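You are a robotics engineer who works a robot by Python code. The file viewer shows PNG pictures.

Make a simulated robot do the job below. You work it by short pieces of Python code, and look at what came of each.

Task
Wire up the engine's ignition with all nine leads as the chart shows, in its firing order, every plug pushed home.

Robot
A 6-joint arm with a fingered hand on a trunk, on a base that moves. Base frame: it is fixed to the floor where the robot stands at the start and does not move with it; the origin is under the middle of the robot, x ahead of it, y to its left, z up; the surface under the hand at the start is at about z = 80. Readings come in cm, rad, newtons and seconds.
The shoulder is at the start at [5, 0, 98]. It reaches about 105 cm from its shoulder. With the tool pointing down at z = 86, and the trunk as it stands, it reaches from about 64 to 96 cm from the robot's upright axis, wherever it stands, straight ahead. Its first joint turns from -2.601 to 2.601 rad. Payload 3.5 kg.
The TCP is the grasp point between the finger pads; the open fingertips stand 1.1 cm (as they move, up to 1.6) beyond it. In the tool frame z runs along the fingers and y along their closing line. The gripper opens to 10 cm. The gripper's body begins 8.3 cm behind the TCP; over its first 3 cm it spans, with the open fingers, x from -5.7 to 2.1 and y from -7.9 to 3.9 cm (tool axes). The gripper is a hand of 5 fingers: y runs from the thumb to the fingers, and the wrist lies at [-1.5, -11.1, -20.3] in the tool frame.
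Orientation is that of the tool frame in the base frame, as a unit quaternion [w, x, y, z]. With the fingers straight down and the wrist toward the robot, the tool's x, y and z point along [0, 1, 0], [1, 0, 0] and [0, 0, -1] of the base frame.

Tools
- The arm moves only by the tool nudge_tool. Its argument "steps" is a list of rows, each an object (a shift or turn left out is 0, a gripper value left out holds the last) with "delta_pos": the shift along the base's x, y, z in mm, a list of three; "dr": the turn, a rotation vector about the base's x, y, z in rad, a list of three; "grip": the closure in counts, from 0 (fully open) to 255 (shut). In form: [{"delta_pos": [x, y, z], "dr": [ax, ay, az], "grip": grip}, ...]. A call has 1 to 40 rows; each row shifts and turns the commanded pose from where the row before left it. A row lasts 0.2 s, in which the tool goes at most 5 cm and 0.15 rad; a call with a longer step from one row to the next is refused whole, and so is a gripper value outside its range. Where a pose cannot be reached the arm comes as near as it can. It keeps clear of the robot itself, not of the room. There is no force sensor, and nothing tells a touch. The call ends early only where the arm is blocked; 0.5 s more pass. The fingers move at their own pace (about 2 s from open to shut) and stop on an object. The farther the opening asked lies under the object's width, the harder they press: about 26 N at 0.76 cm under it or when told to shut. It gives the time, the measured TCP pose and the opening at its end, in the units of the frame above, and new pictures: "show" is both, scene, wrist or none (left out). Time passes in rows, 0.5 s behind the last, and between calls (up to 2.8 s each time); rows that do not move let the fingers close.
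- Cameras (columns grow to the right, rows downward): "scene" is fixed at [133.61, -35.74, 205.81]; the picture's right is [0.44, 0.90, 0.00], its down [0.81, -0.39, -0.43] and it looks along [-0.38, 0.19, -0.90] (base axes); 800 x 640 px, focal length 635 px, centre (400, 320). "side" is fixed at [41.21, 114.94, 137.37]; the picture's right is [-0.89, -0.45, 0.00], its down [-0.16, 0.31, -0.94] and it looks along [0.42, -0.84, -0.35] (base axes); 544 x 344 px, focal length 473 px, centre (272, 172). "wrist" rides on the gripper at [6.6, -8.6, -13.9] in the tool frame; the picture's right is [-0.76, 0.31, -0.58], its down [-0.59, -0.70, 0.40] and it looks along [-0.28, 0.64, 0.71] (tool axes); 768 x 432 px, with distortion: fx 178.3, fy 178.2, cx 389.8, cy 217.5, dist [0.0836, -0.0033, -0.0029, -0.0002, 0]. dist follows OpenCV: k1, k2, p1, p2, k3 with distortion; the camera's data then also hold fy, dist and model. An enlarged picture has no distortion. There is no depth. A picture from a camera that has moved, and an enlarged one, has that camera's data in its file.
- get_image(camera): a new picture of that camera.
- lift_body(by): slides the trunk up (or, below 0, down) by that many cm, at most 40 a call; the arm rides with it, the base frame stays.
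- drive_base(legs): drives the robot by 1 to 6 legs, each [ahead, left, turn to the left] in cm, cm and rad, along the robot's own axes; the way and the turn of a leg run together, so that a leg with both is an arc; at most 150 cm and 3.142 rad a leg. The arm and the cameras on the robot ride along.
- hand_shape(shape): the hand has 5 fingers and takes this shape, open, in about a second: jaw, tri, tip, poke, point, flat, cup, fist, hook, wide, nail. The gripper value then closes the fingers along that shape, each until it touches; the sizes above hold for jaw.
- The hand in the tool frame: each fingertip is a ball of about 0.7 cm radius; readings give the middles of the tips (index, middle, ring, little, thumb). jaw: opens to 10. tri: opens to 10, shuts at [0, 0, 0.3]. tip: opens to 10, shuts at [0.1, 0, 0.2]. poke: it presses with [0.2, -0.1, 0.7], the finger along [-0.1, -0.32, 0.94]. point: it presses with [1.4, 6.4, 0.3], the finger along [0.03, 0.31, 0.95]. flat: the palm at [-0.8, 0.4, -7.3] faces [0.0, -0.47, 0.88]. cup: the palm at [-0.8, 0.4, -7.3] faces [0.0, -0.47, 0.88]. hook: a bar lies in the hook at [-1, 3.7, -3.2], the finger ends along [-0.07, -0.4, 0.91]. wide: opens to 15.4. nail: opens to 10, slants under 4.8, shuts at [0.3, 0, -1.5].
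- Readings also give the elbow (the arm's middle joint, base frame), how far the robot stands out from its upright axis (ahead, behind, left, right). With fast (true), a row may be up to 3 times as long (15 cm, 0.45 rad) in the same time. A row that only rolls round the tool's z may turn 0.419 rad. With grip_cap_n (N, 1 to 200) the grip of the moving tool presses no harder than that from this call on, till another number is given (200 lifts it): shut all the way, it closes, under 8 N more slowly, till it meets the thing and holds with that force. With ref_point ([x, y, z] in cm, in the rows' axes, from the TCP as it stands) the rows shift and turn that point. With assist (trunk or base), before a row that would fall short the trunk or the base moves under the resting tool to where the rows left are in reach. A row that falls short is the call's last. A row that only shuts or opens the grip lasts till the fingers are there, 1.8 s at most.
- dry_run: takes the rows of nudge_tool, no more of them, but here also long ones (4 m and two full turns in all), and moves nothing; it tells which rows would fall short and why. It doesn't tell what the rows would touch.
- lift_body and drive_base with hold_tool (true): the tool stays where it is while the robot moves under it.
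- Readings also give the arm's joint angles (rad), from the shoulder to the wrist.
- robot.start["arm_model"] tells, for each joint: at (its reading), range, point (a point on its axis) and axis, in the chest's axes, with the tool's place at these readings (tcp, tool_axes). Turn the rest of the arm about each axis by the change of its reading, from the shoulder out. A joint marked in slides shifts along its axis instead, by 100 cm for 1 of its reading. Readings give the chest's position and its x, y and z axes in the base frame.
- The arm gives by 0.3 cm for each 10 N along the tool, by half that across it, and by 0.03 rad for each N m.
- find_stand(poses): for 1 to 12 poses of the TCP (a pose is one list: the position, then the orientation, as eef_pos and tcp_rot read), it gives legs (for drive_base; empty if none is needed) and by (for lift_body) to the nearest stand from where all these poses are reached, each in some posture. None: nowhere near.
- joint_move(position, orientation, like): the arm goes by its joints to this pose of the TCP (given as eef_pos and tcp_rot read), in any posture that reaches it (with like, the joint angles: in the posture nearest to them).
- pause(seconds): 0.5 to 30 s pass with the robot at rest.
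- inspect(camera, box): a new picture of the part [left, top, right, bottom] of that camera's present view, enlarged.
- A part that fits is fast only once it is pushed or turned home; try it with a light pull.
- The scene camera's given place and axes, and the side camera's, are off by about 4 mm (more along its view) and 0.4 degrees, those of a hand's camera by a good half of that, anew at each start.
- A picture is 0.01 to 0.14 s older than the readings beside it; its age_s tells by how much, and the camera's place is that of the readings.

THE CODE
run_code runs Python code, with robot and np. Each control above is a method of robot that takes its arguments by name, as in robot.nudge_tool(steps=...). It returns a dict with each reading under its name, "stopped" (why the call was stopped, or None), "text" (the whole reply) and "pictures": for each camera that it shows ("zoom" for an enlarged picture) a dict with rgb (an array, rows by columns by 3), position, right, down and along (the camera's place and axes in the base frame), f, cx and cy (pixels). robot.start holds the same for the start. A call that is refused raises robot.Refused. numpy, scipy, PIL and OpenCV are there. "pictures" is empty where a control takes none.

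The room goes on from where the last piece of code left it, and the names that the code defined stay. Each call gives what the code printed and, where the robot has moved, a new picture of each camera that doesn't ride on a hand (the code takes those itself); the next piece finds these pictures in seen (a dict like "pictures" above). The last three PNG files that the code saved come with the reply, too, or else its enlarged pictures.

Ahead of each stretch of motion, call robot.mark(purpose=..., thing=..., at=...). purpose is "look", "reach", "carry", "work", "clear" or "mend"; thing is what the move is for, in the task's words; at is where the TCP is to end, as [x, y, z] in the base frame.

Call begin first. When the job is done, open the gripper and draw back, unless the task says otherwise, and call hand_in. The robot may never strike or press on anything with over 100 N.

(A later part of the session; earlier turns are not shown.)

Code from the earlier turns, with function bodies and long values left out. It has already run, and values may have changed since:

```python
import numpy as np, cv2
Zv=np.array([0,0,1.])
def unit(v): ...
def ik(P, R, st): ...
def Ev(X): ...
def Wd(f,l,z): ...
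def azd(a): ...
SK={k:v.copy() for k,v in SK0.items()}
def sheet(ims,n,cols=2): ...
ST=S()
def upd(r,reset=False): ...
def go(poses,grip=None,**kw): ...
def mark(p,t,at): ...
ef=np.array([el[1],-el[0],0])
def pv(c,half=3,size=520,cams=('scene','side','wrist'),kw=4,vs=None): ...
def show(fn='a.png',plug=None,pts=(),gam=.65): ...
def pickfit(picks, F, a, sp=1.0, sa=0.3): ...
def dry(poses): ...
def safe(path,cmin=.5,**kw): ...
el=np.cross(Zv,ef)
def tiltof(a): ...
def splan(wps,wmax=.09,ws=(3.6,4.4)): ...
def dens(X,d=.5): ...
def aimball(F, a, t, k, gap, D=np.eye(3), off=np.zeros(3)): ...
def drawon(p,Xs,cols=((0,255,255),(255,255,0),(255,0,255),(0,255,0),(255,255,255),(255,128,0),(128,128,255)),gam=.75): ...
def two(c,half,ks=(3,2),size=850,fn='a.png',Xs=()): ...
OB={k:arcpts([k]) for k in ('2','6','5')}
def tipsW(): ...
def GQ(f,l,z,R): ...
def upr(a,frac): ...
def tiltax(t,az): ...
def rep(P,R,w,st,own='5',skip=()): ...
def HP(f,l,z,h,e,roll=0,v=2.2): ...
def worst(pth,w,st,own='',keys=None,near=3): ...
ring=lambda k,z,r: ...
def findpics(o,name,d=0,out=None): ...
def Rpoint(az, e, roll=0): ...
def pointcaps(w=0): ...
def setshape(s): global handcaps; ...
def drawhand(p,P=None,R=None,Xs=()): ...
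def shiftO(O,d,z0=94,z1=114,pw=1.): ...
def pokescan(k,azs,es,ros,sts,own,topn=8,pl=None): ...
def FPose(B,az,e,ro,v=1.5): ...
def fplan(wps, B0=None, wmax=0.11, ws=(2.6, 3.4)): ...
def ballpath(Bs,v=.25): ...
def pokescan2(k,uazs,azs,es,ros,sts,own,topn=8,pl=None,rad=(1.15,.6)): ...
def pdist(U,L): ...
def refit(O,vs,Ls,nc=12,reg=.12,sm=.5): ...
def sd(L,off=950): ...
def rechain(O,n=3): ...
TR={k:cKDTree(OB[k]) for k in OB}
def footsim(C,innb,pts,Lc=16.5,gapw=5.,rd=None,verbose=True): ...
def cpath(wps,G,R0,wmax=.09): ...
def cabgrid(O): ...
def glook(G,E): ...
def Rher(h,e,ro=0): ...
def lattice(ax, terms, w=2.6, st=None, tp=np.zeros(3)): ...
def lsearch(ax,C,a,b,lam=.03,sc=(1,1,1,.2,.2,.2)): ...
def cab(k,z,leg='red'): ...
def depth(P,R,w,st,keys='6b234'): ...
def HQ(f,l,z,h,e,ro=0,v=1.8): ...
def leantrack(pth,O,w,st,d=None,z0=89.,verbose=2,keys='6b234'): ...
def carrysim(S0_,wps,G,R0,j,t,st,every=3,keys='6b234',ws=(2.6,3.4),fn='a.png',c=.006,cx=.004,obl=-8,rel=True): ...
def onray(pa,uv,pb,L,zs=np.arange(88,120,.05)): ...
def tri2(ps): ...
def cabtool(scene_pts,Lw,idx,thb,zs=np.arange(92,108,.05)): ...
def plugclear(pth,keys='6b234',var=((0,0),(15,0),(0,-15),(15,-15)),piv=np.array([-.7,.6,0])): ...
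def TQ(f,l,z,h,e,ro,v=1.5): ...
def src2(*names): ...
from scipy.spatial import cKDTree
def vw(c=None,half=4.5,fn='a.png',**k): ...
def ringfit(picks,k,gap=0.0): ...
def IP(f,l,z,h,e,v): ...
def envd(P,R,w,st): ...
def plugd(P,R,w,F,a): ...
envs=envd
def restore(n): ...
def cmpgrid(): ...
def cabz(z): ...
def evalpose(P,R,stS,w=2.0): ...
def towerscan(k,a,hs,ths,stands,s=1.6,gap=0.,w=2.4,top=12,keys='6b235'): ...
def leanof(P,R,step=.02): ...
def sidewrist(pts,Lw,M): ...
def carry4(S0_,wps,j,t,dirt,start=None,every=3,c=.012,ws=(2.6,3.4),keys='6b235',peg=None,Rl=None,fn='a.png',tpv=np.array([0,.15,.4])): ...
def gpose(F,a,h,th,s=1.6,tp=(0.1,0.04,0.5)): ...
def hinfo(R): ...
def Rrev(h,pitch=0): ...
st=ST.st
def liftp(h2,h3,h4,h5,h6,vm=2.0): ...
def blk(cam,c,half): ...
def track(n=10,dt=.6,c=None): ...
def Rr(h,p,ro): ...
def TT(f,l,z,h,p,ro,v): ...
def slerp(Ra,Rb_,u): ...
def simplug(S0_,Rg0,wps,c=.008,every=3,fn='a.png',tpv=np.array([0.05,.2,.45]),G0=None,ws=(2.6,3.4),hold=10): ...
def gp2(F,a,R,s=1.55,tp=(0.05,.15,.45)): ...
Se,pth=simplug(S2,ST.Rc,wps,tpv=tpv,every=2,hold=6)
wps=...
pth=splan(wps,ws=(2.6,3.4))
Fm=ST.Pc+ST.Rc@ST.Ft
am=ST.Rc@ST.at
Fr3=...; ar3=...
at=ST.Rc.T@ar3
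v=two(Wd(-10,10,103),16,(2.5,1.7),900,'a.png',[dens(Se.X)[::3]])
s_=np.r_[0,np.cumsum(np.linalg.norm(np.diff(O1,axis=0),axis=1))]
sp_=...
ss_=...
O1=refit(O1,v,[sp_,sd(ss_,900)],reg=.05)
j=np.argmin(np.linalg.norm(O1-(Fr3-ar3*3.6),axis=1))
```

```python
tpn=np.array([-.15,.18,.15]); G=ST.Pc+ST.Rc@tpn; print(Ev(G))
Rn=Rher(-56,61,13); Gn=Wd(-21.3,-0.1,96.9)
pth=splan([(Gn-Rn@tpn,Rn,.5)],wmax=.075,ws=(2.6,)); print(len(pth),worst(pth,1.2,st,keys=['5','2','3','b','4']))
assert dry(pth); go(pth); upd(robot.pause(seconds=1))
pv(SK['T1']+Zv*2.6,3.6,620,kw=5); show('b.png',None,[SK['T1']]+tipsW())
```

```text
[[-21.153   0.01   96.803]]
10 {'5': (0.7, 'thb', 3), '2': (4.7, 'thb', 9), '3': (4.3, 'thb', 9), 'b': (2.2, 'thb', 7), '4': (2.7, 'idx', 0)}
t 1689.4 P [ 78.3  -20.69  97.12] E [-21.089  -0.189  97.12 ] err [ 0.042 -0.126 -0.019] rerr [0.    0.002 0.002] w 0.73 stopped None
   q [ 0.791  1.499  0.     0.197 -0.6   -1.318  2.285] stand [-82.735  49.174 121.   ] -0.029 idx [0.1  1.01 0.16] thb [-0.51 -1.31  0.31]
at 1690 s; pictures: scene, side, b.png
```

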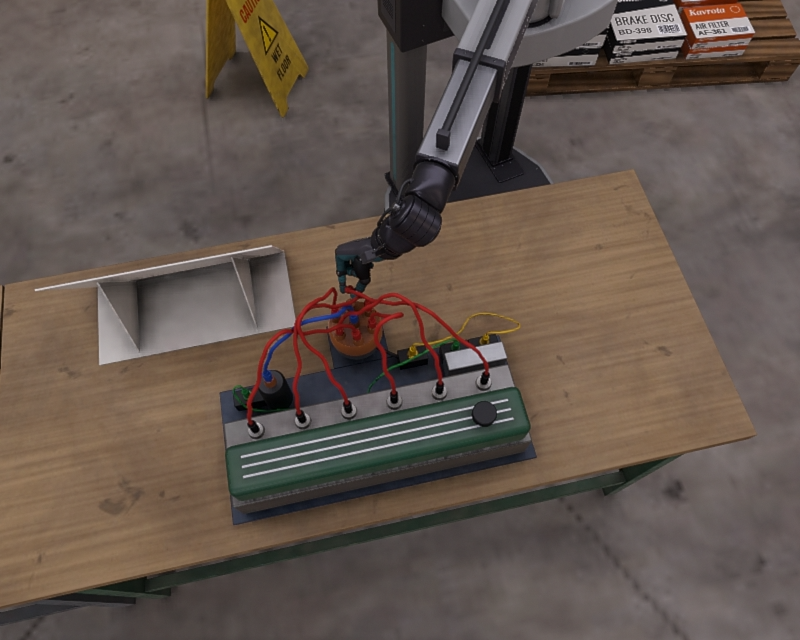

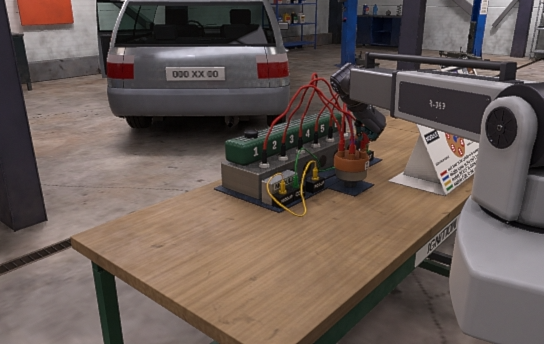

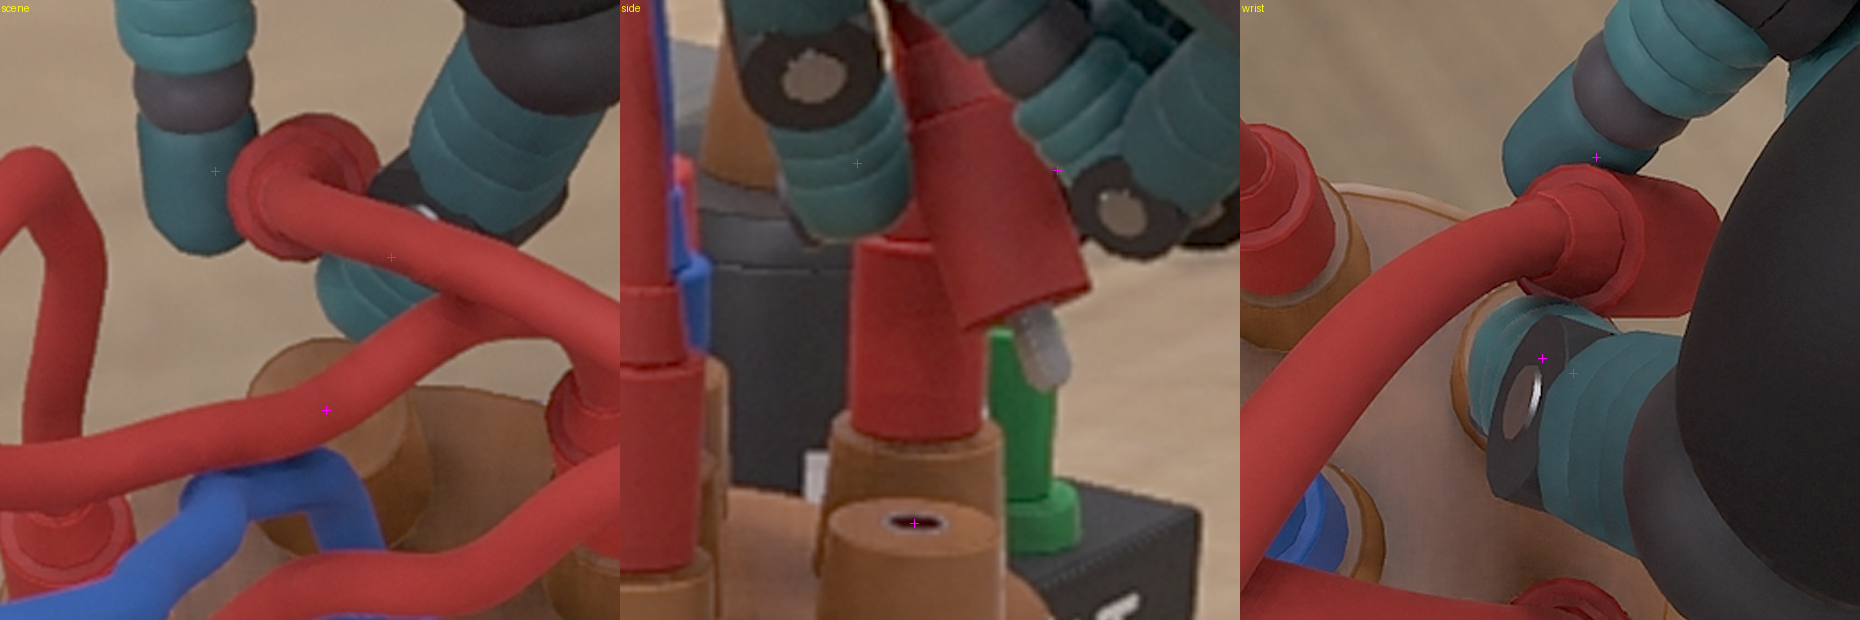

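```python
Fr4,ar4=pickfit([(-2.35,295,196),(0,314,176),(0.7,1050,365),(0,1027,307),(-2.35,958,112),(-2.35,1583,238),(0,1662,250)],Fr3,ar3,sp=2,sa=1)
at=ST.Rc.T@ar4; print(Ev(Fr4),Ev(Fr4+ar4*.7),tiltof(ar4),'tilt %.0f az %.0f'%(np.degrees(np.arccos(-ar4[2])),np.degrees(np.arctan2(-ar4@el,-ar4@ef))),'axis in tool',at.round(2),'th %.0f'%np.degrees(np.arctan2(at[2],-at[0])))
for s in (1.2,1.6,2.0): print(s,(ST.Rc.T@(Fr4-ar4*s-ST.Pc)).round(2))
show('b.png',(Fr4,ar4,'red'),tipsW())
v=two(Wd(-14,5,103),12,(3,2),800,'a.png')
```

```text
resid [0.03, 0.06, 0.03, 0.02, 0.04, 0.05, 0.06]
[[-22.21    0.326  95.501]] [[-22.566   0.406  94.903]] [-30.6   6.5] tilt 31 az -13 axis in tool [-0.7   0.54  0.47] th 34
1.2 [-0.67  0.35  0.25]
1.6 [-0.4   0.13  0.07]
2.0 [-0.12 -0.08 -0.12]
at 1690 s; pictures: b.png, a.png
```

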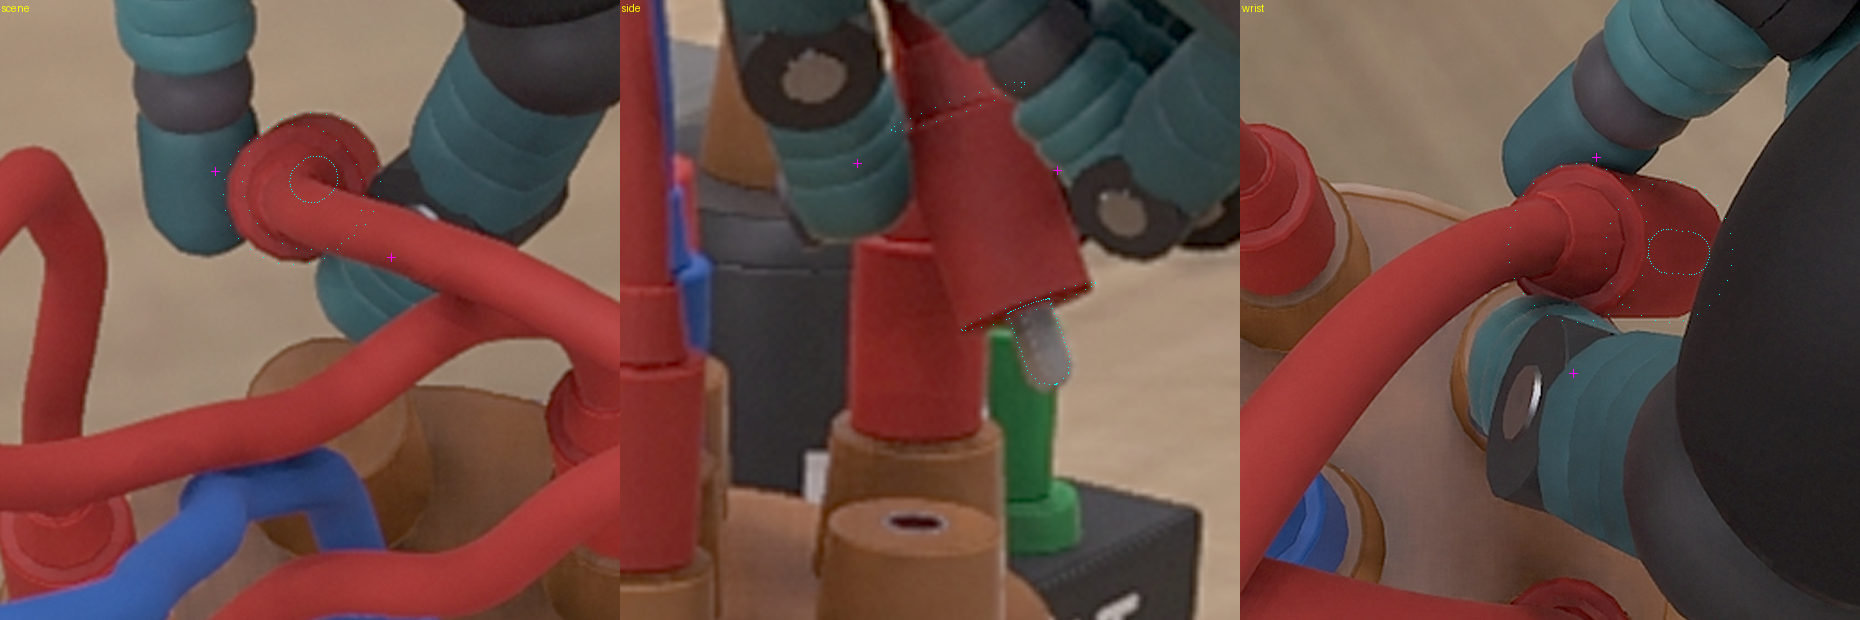

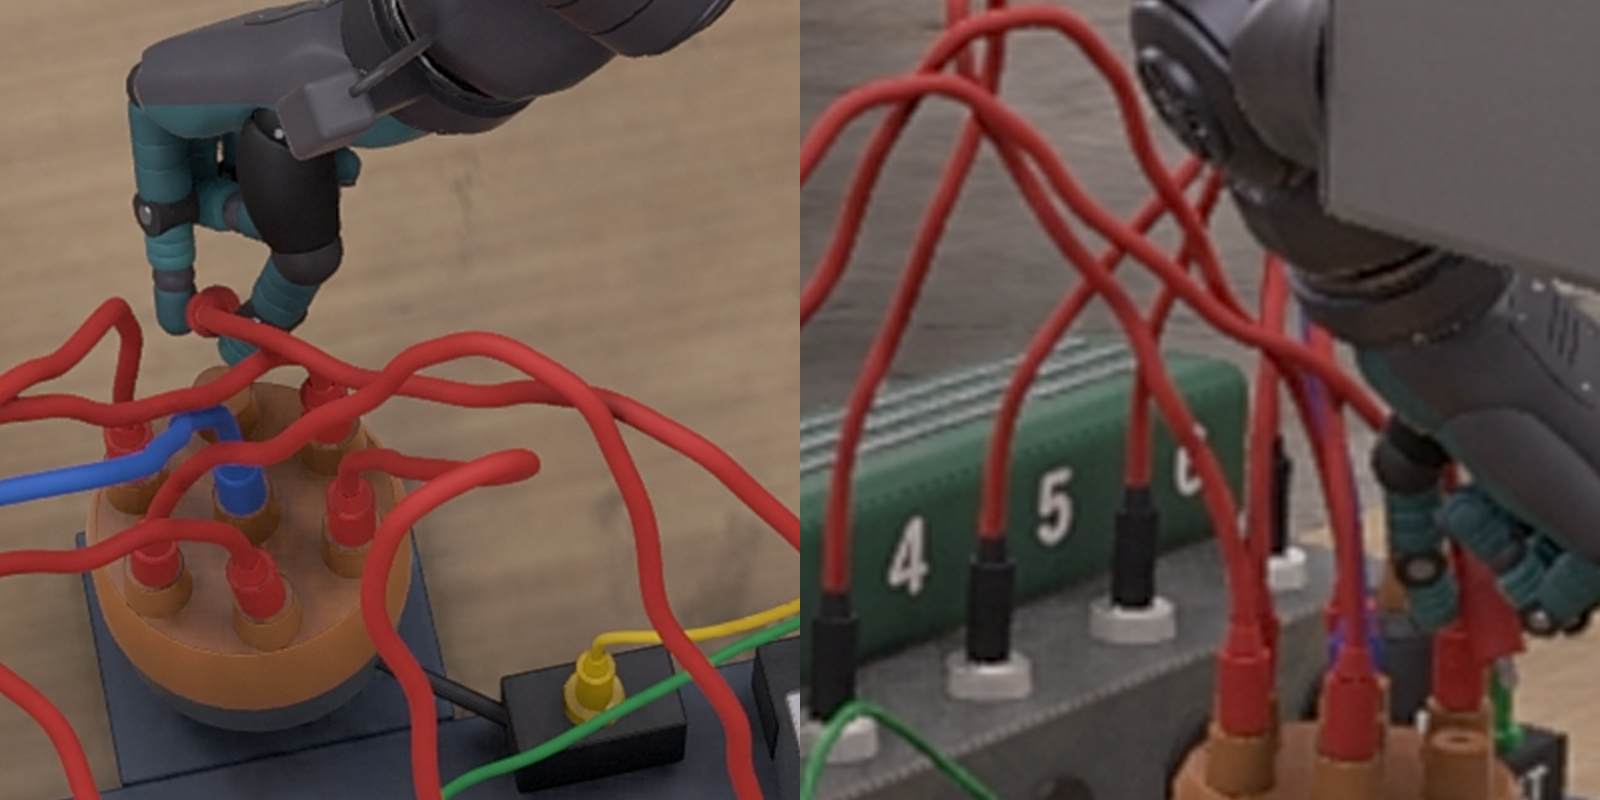

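```python
for fr in (0.3,0.5,0.7,1.0):
    o=[]
    for gap in (.4,-.2,-.5):
        P_,R_=aimball(Fr4,ar4,'red','T1',gap,upr(ar4,fr))
        o.append((envs(P_,R_,1.2,st),plugd(P_,R_,1.2,SK['T5'],-Zv)[0],plugd(P_,R_,1.2,SK['T4'],-Zv)[0],worst([(P_,R_)],1.2,st,keys=['5'])['5'][0]))
    print(fr,hinfo(R_),Ev(P_)[0].round(1),o,ik(P_,R_,st)[0][3:].round(2))
```

```text
0.3 z(az  -30 el  50) y(az -144 el  19) [-19.7  -0.4  94.7] [('0.3 thb', 1.0, 1.08, -0.1), ('-0.0 thb', 0.56, 1.08, -0.2), ('-0.1 thb', 0.39, 1.08, -0.2)] [ 0.18 -0.57 -1.14  2.39]
0.5 z(az  -28 el  44) y(az -142 el  23) [-20.   -0.3  94.8] [('0.6 thb', 1.07, 1.25, 0.3), ('0.3 thb', 0.59, 1.25, 0.2), ('0.2 thb', 0.38, 1.25, 0.2)] [ 0.16 -0.56 -1.03  2.45]
0.7 z(az  -26 el  37) y(az -140 el  27) [-20.3  -0.3  94.9] [('1.0 thb', 1.14, 1.43, 0.6), ('0.7 thb', 0.67, 1.43, 0.6), ('0.6 thb', 0.45, 1.43, 0.5)] [ 0.15 -0.55 -0.92  2.5 ]
1.0 z(az  -25 el  28) y(az -135 el  33) [-20.7  -0.2  94.9] [('1.5 thb', 1.25, 1.7, 1.0), ('1.1 thb', 0.89, 1.7, 1.0), ('0.9 thb', 0.68, 1.7, 0.9)] [ 0.12 -0.56 -0.74  2.6 ]
at 1690 s; pictures: none, as the robot has not moved
```

```python
P_,R_=aimball(Fr4,ar4,'red','T1',.5,upr(ar4,.5),off=ef*.15)
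pth=splan([(P_+Zv*.5-ef*.1,slerp(ST.Rc,R_,.85),.7),(P_,R_,.5)],wmax=.09,ws=(2.6,)); print(len(pth)); assert dry(pth)
go(pth)
Fm=ST.Pc+ST.Rc@ST.Ft; am=ST.Rc@ST.at
pv(SK['T1']+Zv*1.8,3.0,620,kw=6); show('b.png',(Fm,am,'red'),[SK['T1']])
```

```text
7
t 1692.2 P [ 79.53 -21.22  95.72] E [-19.769  -0.416  95.72 ] err [ 0.062 -0.11  -0.082] rerr [-0.     0.002  0.002] w 0.68 stopped None
   q [ 0.812  1.449  0.     0.166 -0.56  -1.045  2.436] stand [-82.747  49.181 121.   ] -0.029 idx [0.16 1.03 0.22] thb [-0.56 -1.3   0.2 ]
at 1692 s; pictures: scene, side, b.png
```

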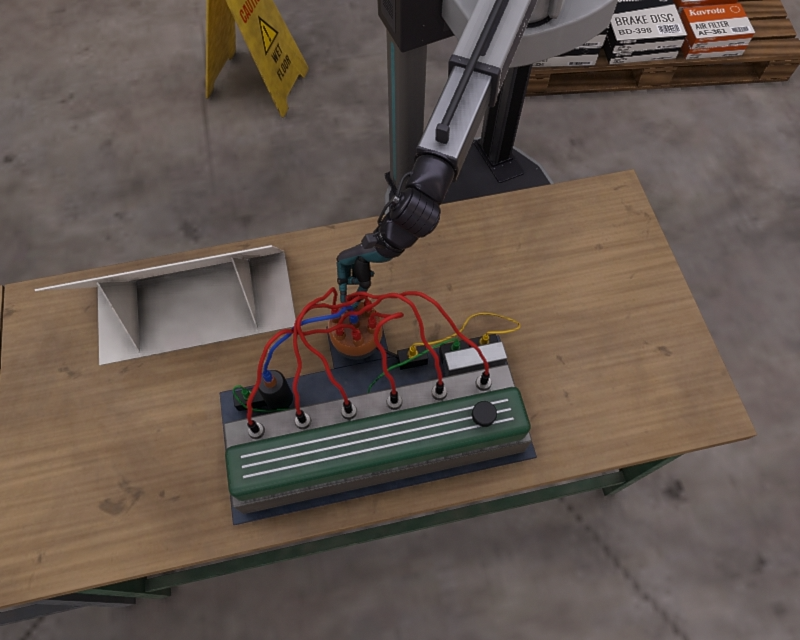

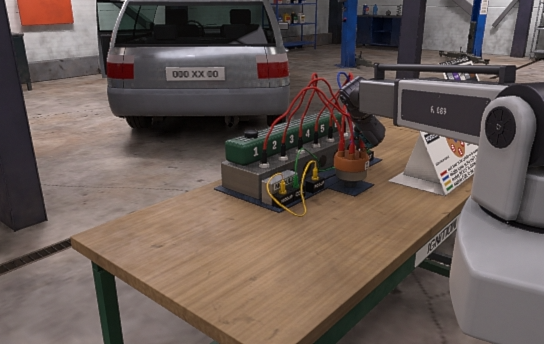

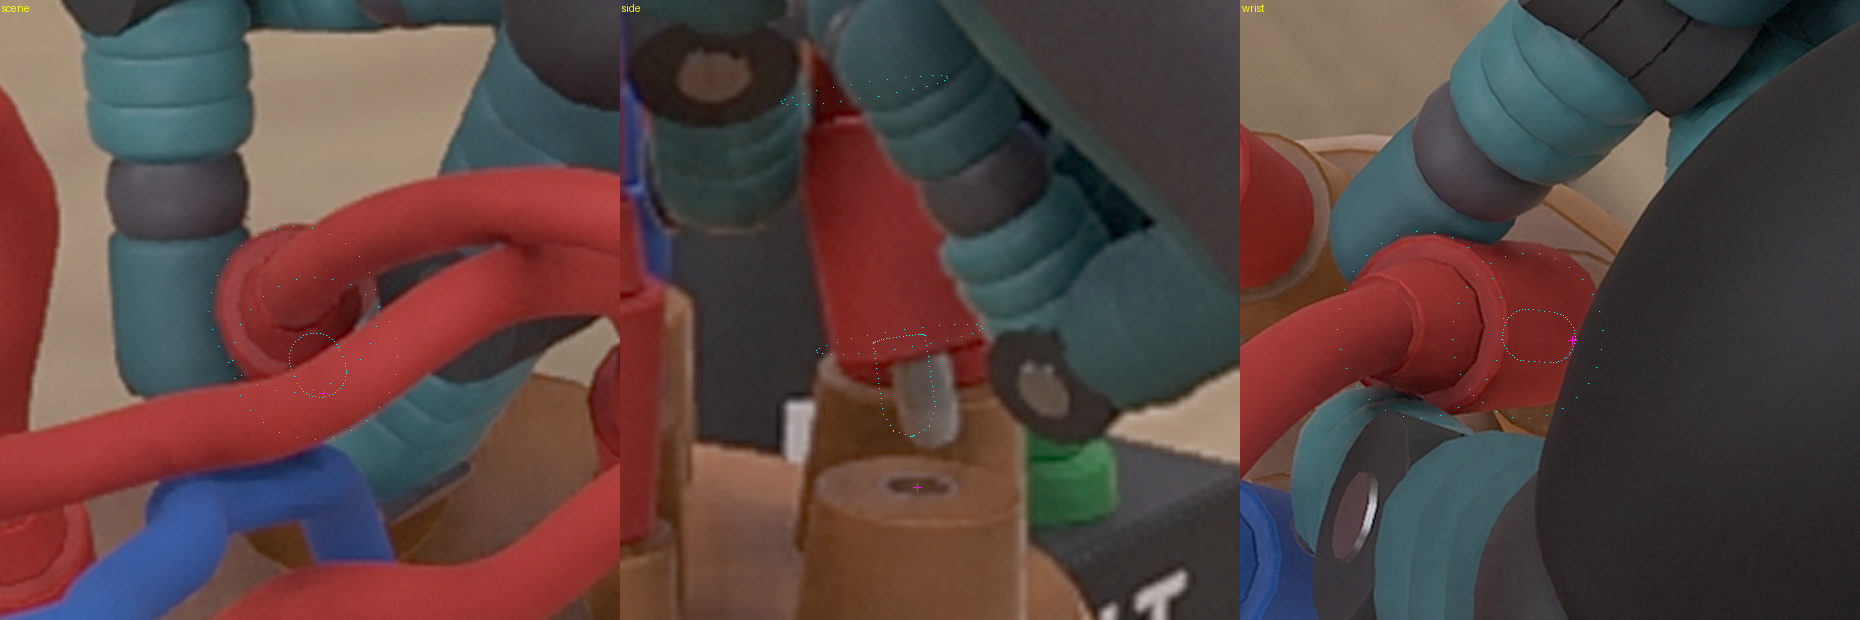

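```python
print('model',Ev(Fm+am*.7)-Ev(SK['T1']),tiltof(am))
Fr5,ar5=pickfit([(-2.35,296,303),(0.7,931,422),(0,917,349),(-2.35,886,117),(-2.35,1430,318),(None,1535,330)],Fm,am,sp=1,sa=.5)
print('ball',(Ev(Fr5+ar5*.7)-Ev(SK['T1'])).round(2),tiltof(ar5),(ST.Rc.T@ar5).round(2))
pv(SK['T1']+Zv*1.8,2.2,620,kw=6); show('b.png',(Fr5,ar5,'red'),[SK['T1']])
pv(SK['T1']+Zv*1.0,4.5,900,kw=4,cams=('wrist',)); show('a.png',None,[SK[k] for k in ('T1','T4','T5','TC')]+[SK[k]+Zv*2.35 for k in ('T4','T5','TC')])
```

```text
model [[0.15 0.   0.75]] [-15.3   3.4]
resid [0.05, 0.01, 0.02, 0.08, 0.07, 0.0]
ball [[-0.44  0.62  0.9 ]] [-24.3  15.6] [-0.84  0.49  0.24]
at 1692 s; pictures: b.png, a.png
```

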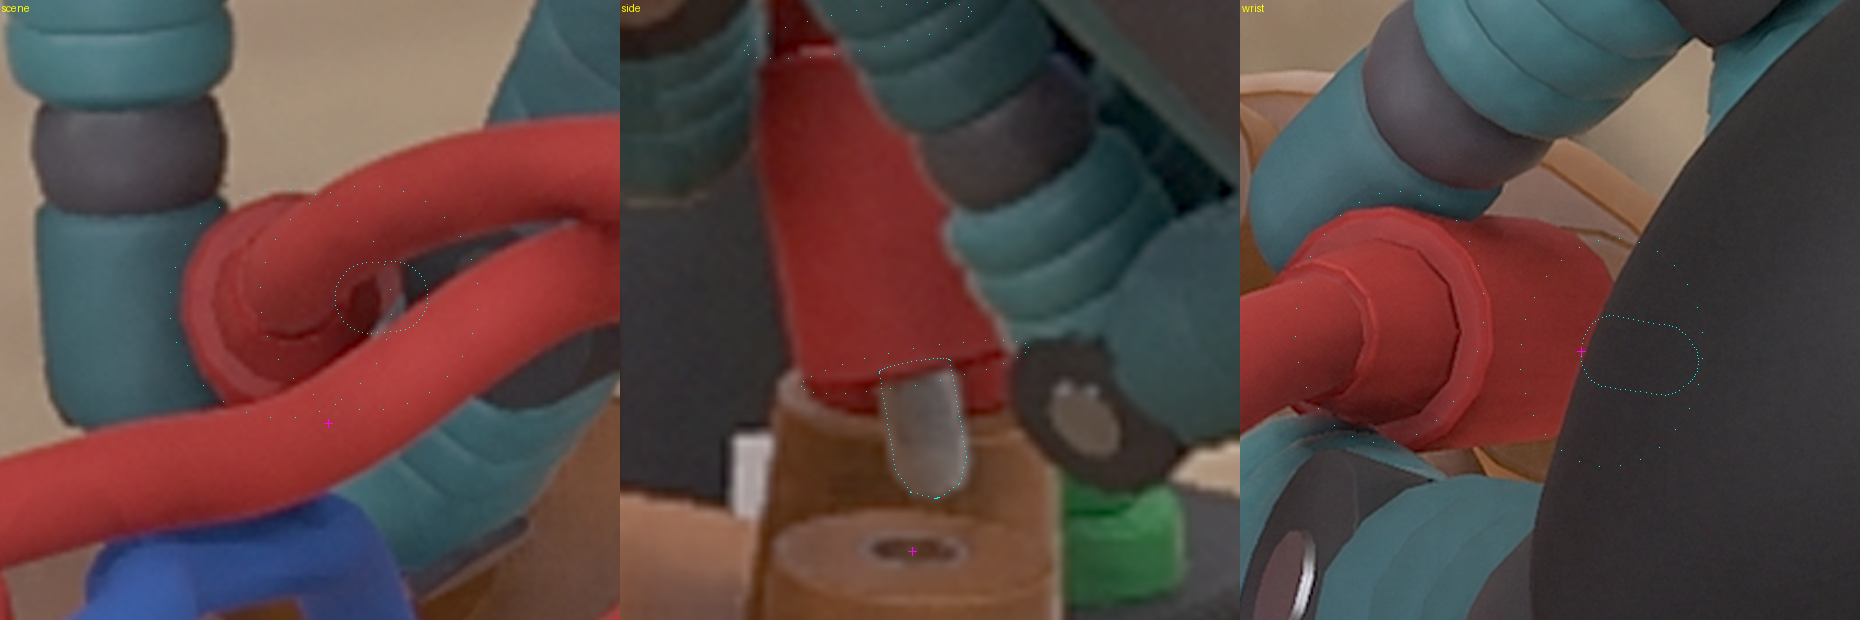

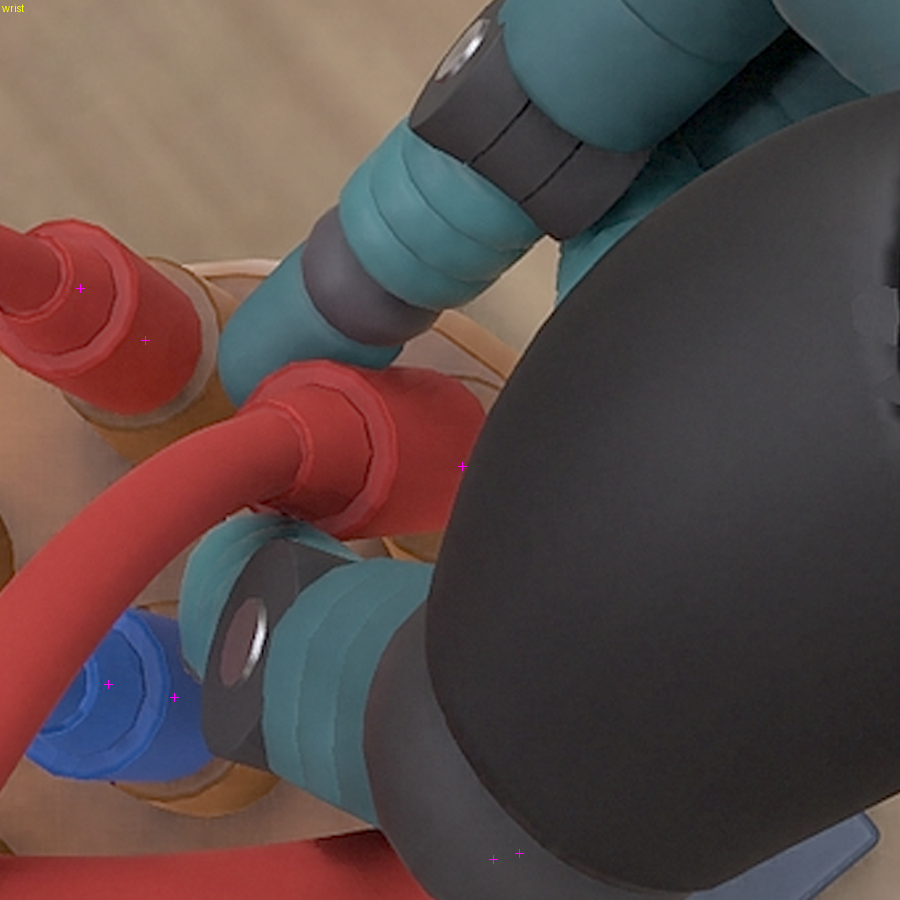

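```python
pv(SK['T1']+Zv*1.8,2.2,620,kw=6)
Fr5,ar5=pickfit([(-2.35,293,300),(0.7,933,462),(0,913,364),(-2.35,868,42),(-2.35,1404,320),(0,1540,324)],Fm,am,sp=1,sa=.5)
print('ball',(Ev(Fr5+ar5*.7)-Ev(SK['T1'])).round(2),tiltof(ar5),(ST.Rc.T@ar5).round(2))
show('b.png',(Fr5,ar5,'red'),[SK['T1']])
```

```text
resid [0.04, 0.01, 0.02, 0.05, 0.01, 0.0]
ball [[-0.08 -0.04  0.66]] [-16.4   2.1] [-0.68  0.57  0.47]
at 1692 s; pictures: b.png
```

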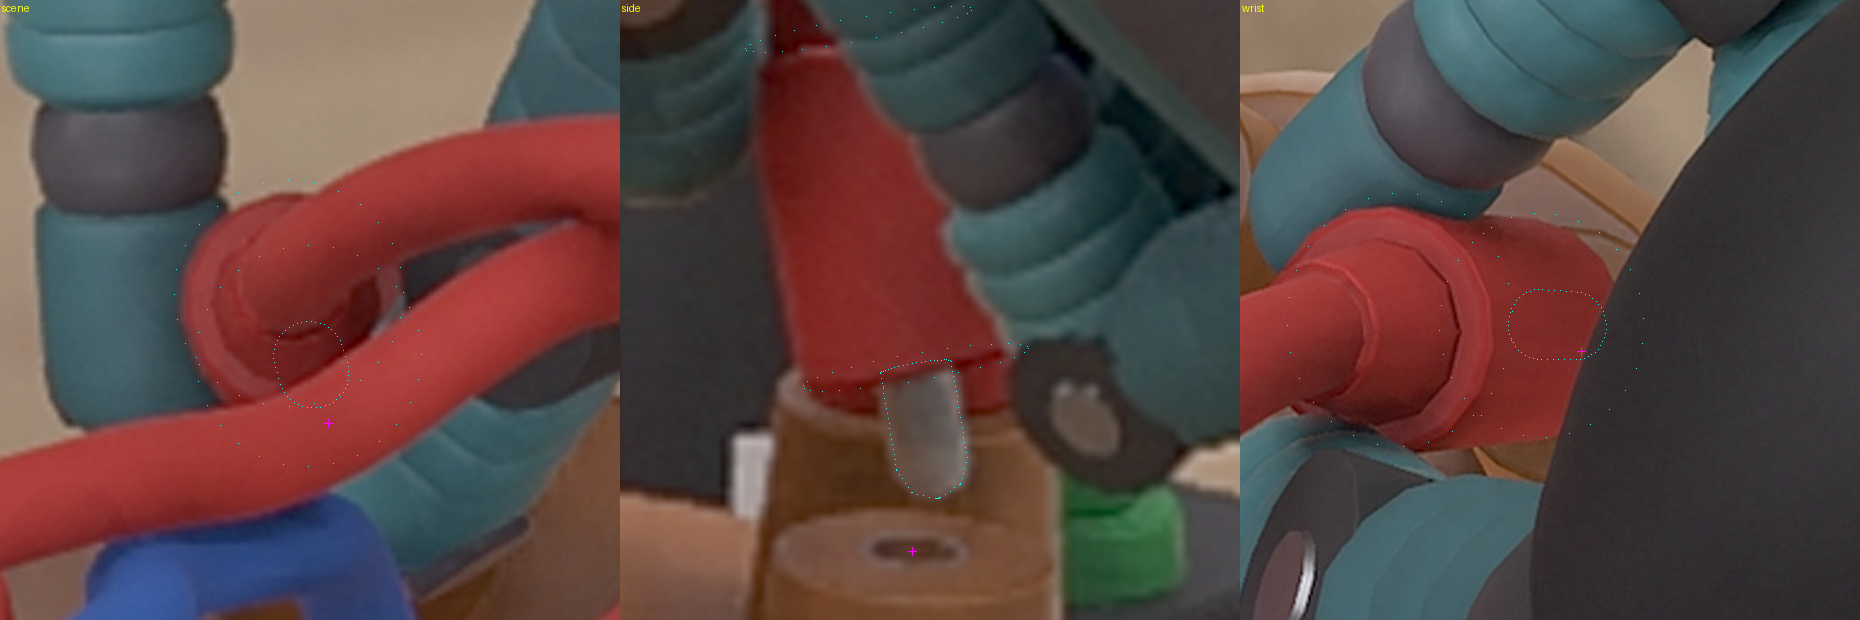

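```python
pth=[aimball(Fr5,ar5,'red','T1',g,upr(ar5,fr),off=o*(ef*-.08-el*.04)) for g,fr,o in ((.28,.05,.4),(.08,.12,.1),(-.1,.2,0.1),(-.24,.3,0.1))]
mark('work','red plug of lead 1 into tower 1',pth[-1][0]-Zv*.7); go(pth)
Fm=ST.Pc+ST.Rc@ST.Ft; am=ST.Rc@ST.at
pv(SK['T1']+Zv*1.4,2.4,620,kw=6); show('b.png',(Fm,am,'red'),[SK['T1']])
```

```text
t 1693.5 P [ 79.31 -21.05  95.25] E [-20.023  -0.303  95.25 ] err [-0.019 -0.043  0.022] rerr [ 0.004 -0.002  0.003] w 0.59 stopped None
   q [ 0.826  1.428  0.     0.152 -0.536 -0.951  2.477] stand [-82.747  49.181 121.   ] -0.029 idx [0.27 0.89 0.18] thb [-0.56 -1.3   0.2 ]
at 1694 s; pictures: scene, side, b.png
```

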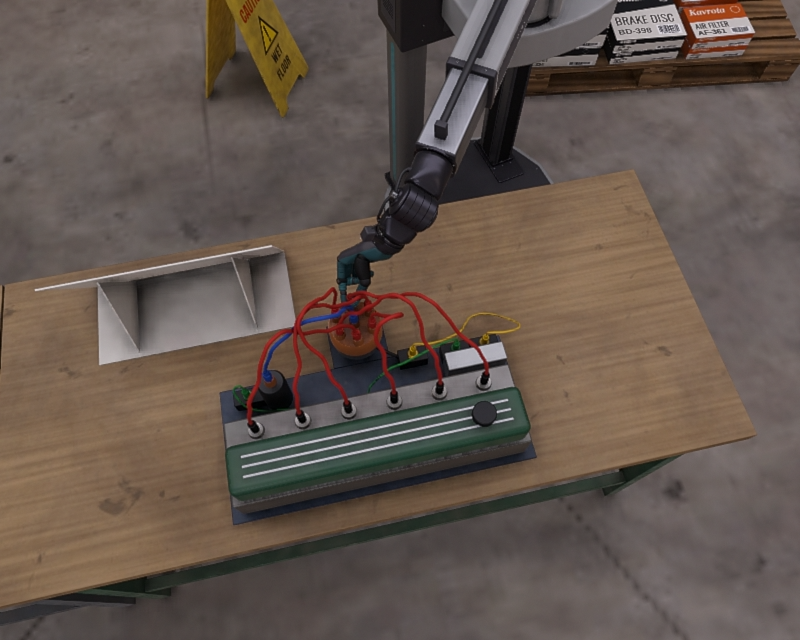

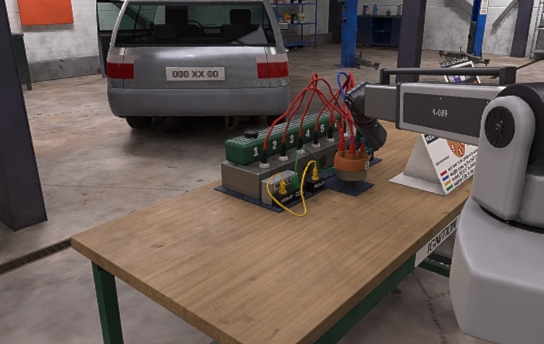

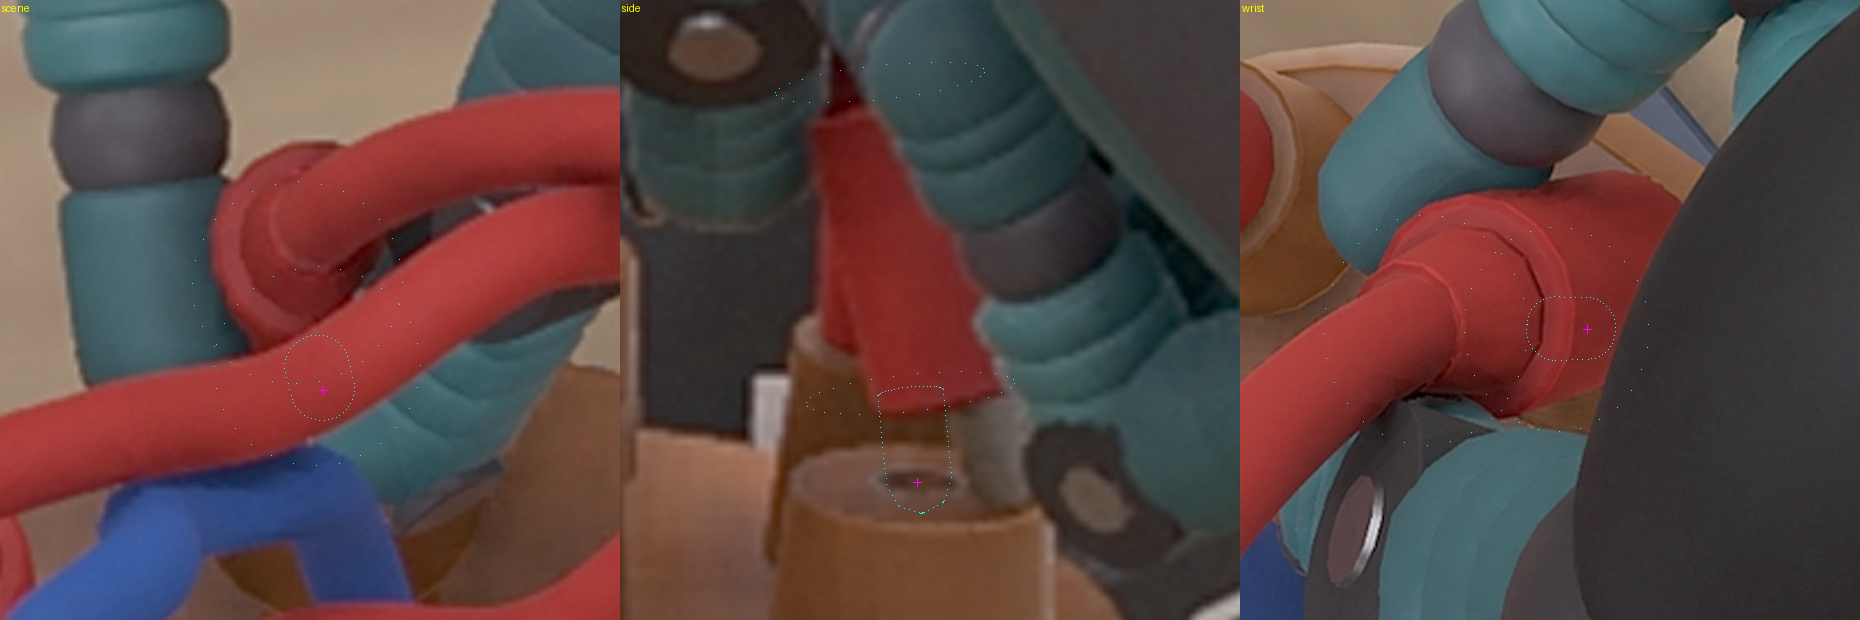

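```python
Fr6,ar6=pickfit([(-2.35,322,245),(0.7,1001,478),(0,978,392),(-2.35,914,108),(-2.35,1487,304),(0,1622,268)],Fm,am,sp=1,sa=.5)
print('ball',(Ev(Fr6+ar6*.7)-Ev(SK['T1'])).round(2),tiltof(ar6),(ST.Rc.T@ar6).round(2))
for s in (1.2,1.6,2.0): print(s,(ST.Rc.T@(Fr6-ar6*s-ST.Pc)).round(2))
pv(SK['T1']+Zv*1.4,2.4,620,kw=6); show('b.png',(Fr6,ar6,'red'),[SK['T1']]+tipsW())
pv(SK['T1']+Zv*2.4,5,620,kw=3); show('a.png',None,[SK['T1']]+tipsW())
```

```text
resid [0.1, 0.05, 0.05, 0.03, 0.08, 0.08]
ball [[-0.75 -0.03  0.14]] [-18.6  -2.5] [-0.63  0.67  0.39]
1.2 [-0.92  0.79 -0.25]
1.6 [-0.67  0.52 -0.4 ]
2.0 [-0.42  0.25 -0.56]
at 1694 s; pictures: b.png, a.png
```

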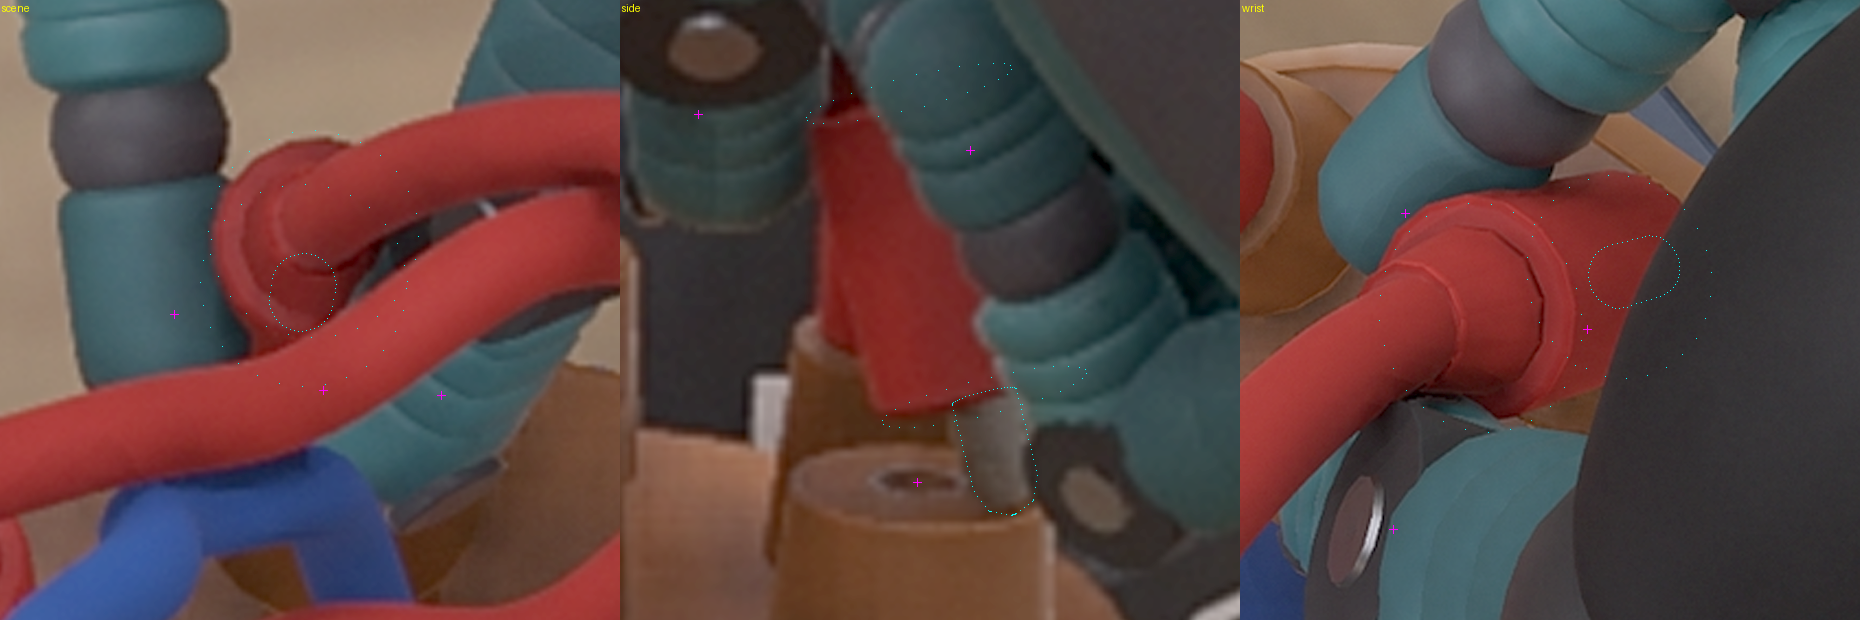

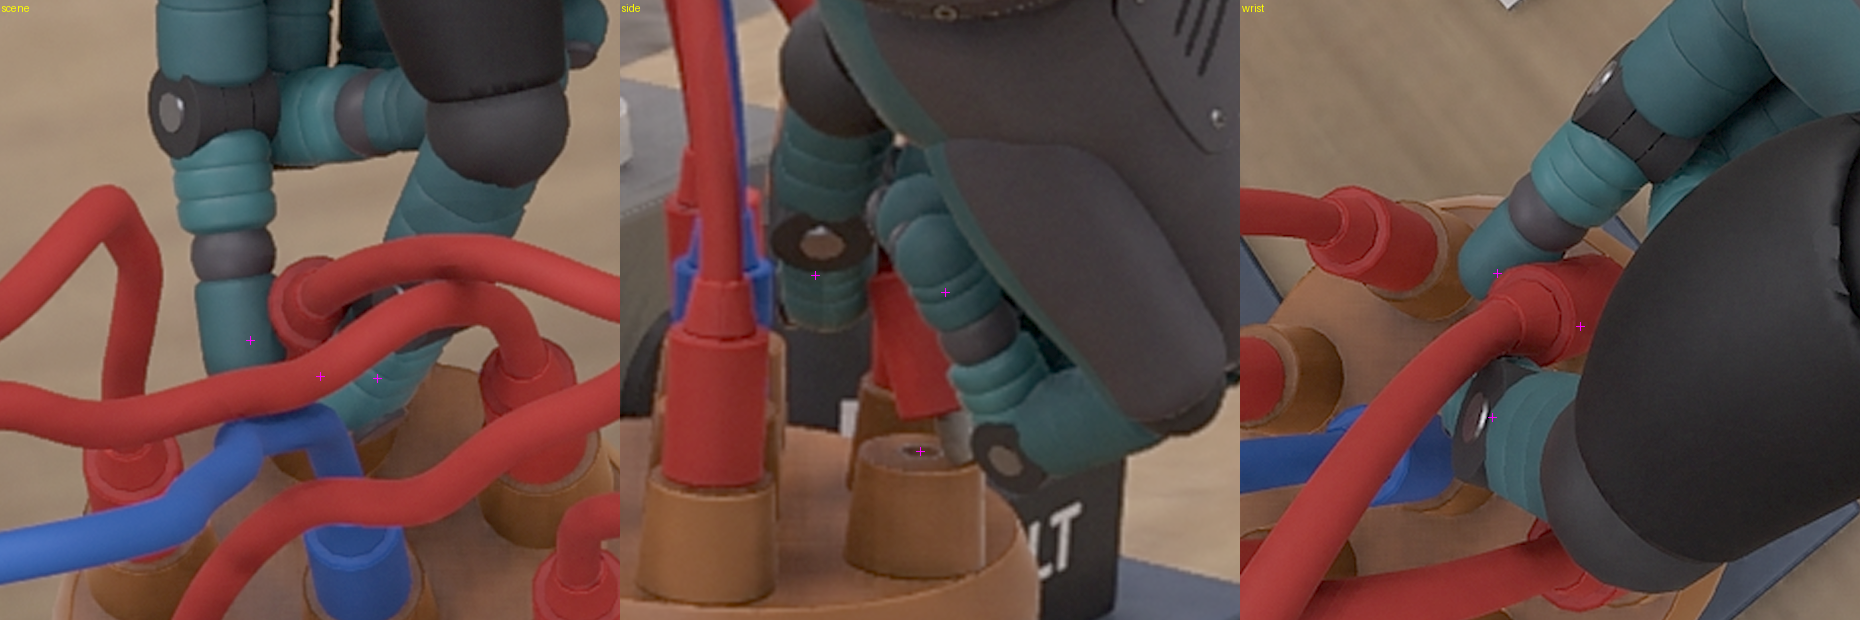

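```python
ST.Ft=ST.Rc.T@(Fr6+Zv*.08-ST.Pc); ST.at=ST.Rc.T@ar6; P0=ST.Pc.copy()
go([(P0+Zv*.18+ef*.08,ST.Rc),(P0+Zv*.3+ef*.38,ST.Rc),(P0+Zv*.3+ef*.68+el*.03,ST.Rc)])
Fm=ST.Pc+ST.Rc@ST.Ft; am=ST.Rc@ST.at
pv(SK['T1']+Zv*1.4,2.4,620,kw=6); show('b.png',(Fm,am,'red'),[SK['T1']])
```

```text
t 1695.2 P [ 79.99 -21.24  95.36] E [-19.317  -0.328  95.36 ] err [-0.007 -0.103 -0.168] rerr [ 0.005 -0.003  0.004] w 1.85 stopped None
   q [ 0.817  1.433  0.     0.157 -0.536 -0.96   2.48 ] stand [-82.757  49.179 121.01 ] -0.029 idx [0.14 1.06 0.21] thb [-0.5  -1.21  0.26]
at 1695 s; pictures: scene, side, b.png
```

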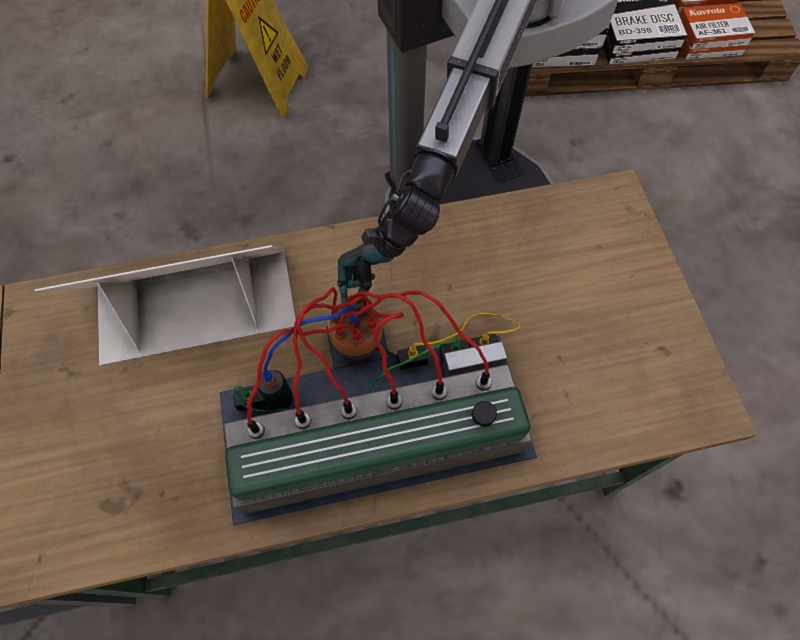

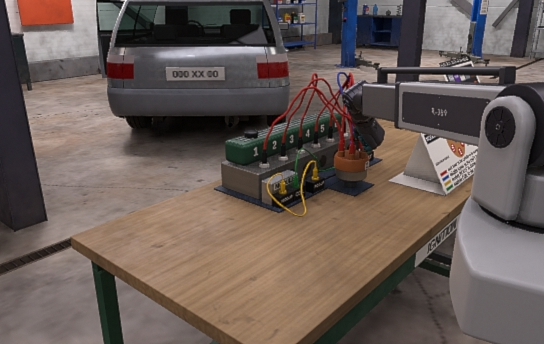

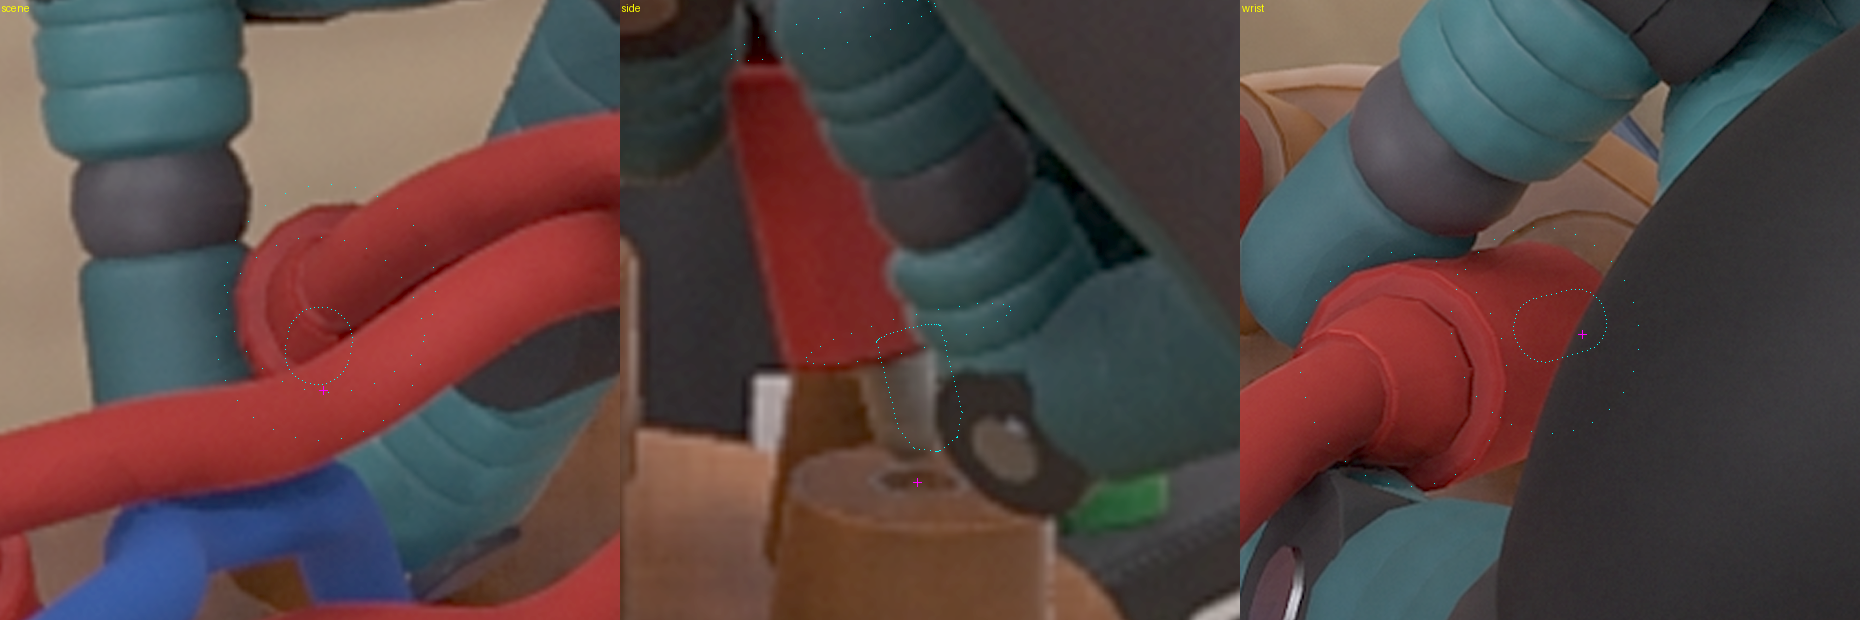

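```python
Fr7,ar7=pickfit([(-2.35,338,303),(0.7,908,427),(0,892,350),(-2.35,830,58),(-2.35,1413,370),(0,1538,336)],Fm,am,sp=1,sa=.5)
print('ball',(Ev(Fr7+ar7*.7)-Ev(SK['T1'])).round(2),tiltof(ar7),(ST.Rc.T@ar7).round(2))
show('b.png',(Fr7,ar7,'red'),[SK['T1']])
pv(SK['T1']+Zv*.5,1.4,700,kw=6,cams=('side','wrist')); show('a.png',None,[SK['T1']]+[SK['T1']+.95*azd(a) for a in range(0,360,30)],gam=.5)
```

```text
resid [0.04, 0.06, 0.02, 0.01, 0.03, 0.05]
ball [[ 0.07 -0.    0.37]] [-16.2  -3.3] [-0.62  0.66  0.43]
at 1695 s; pictures: b.png, a.png
```

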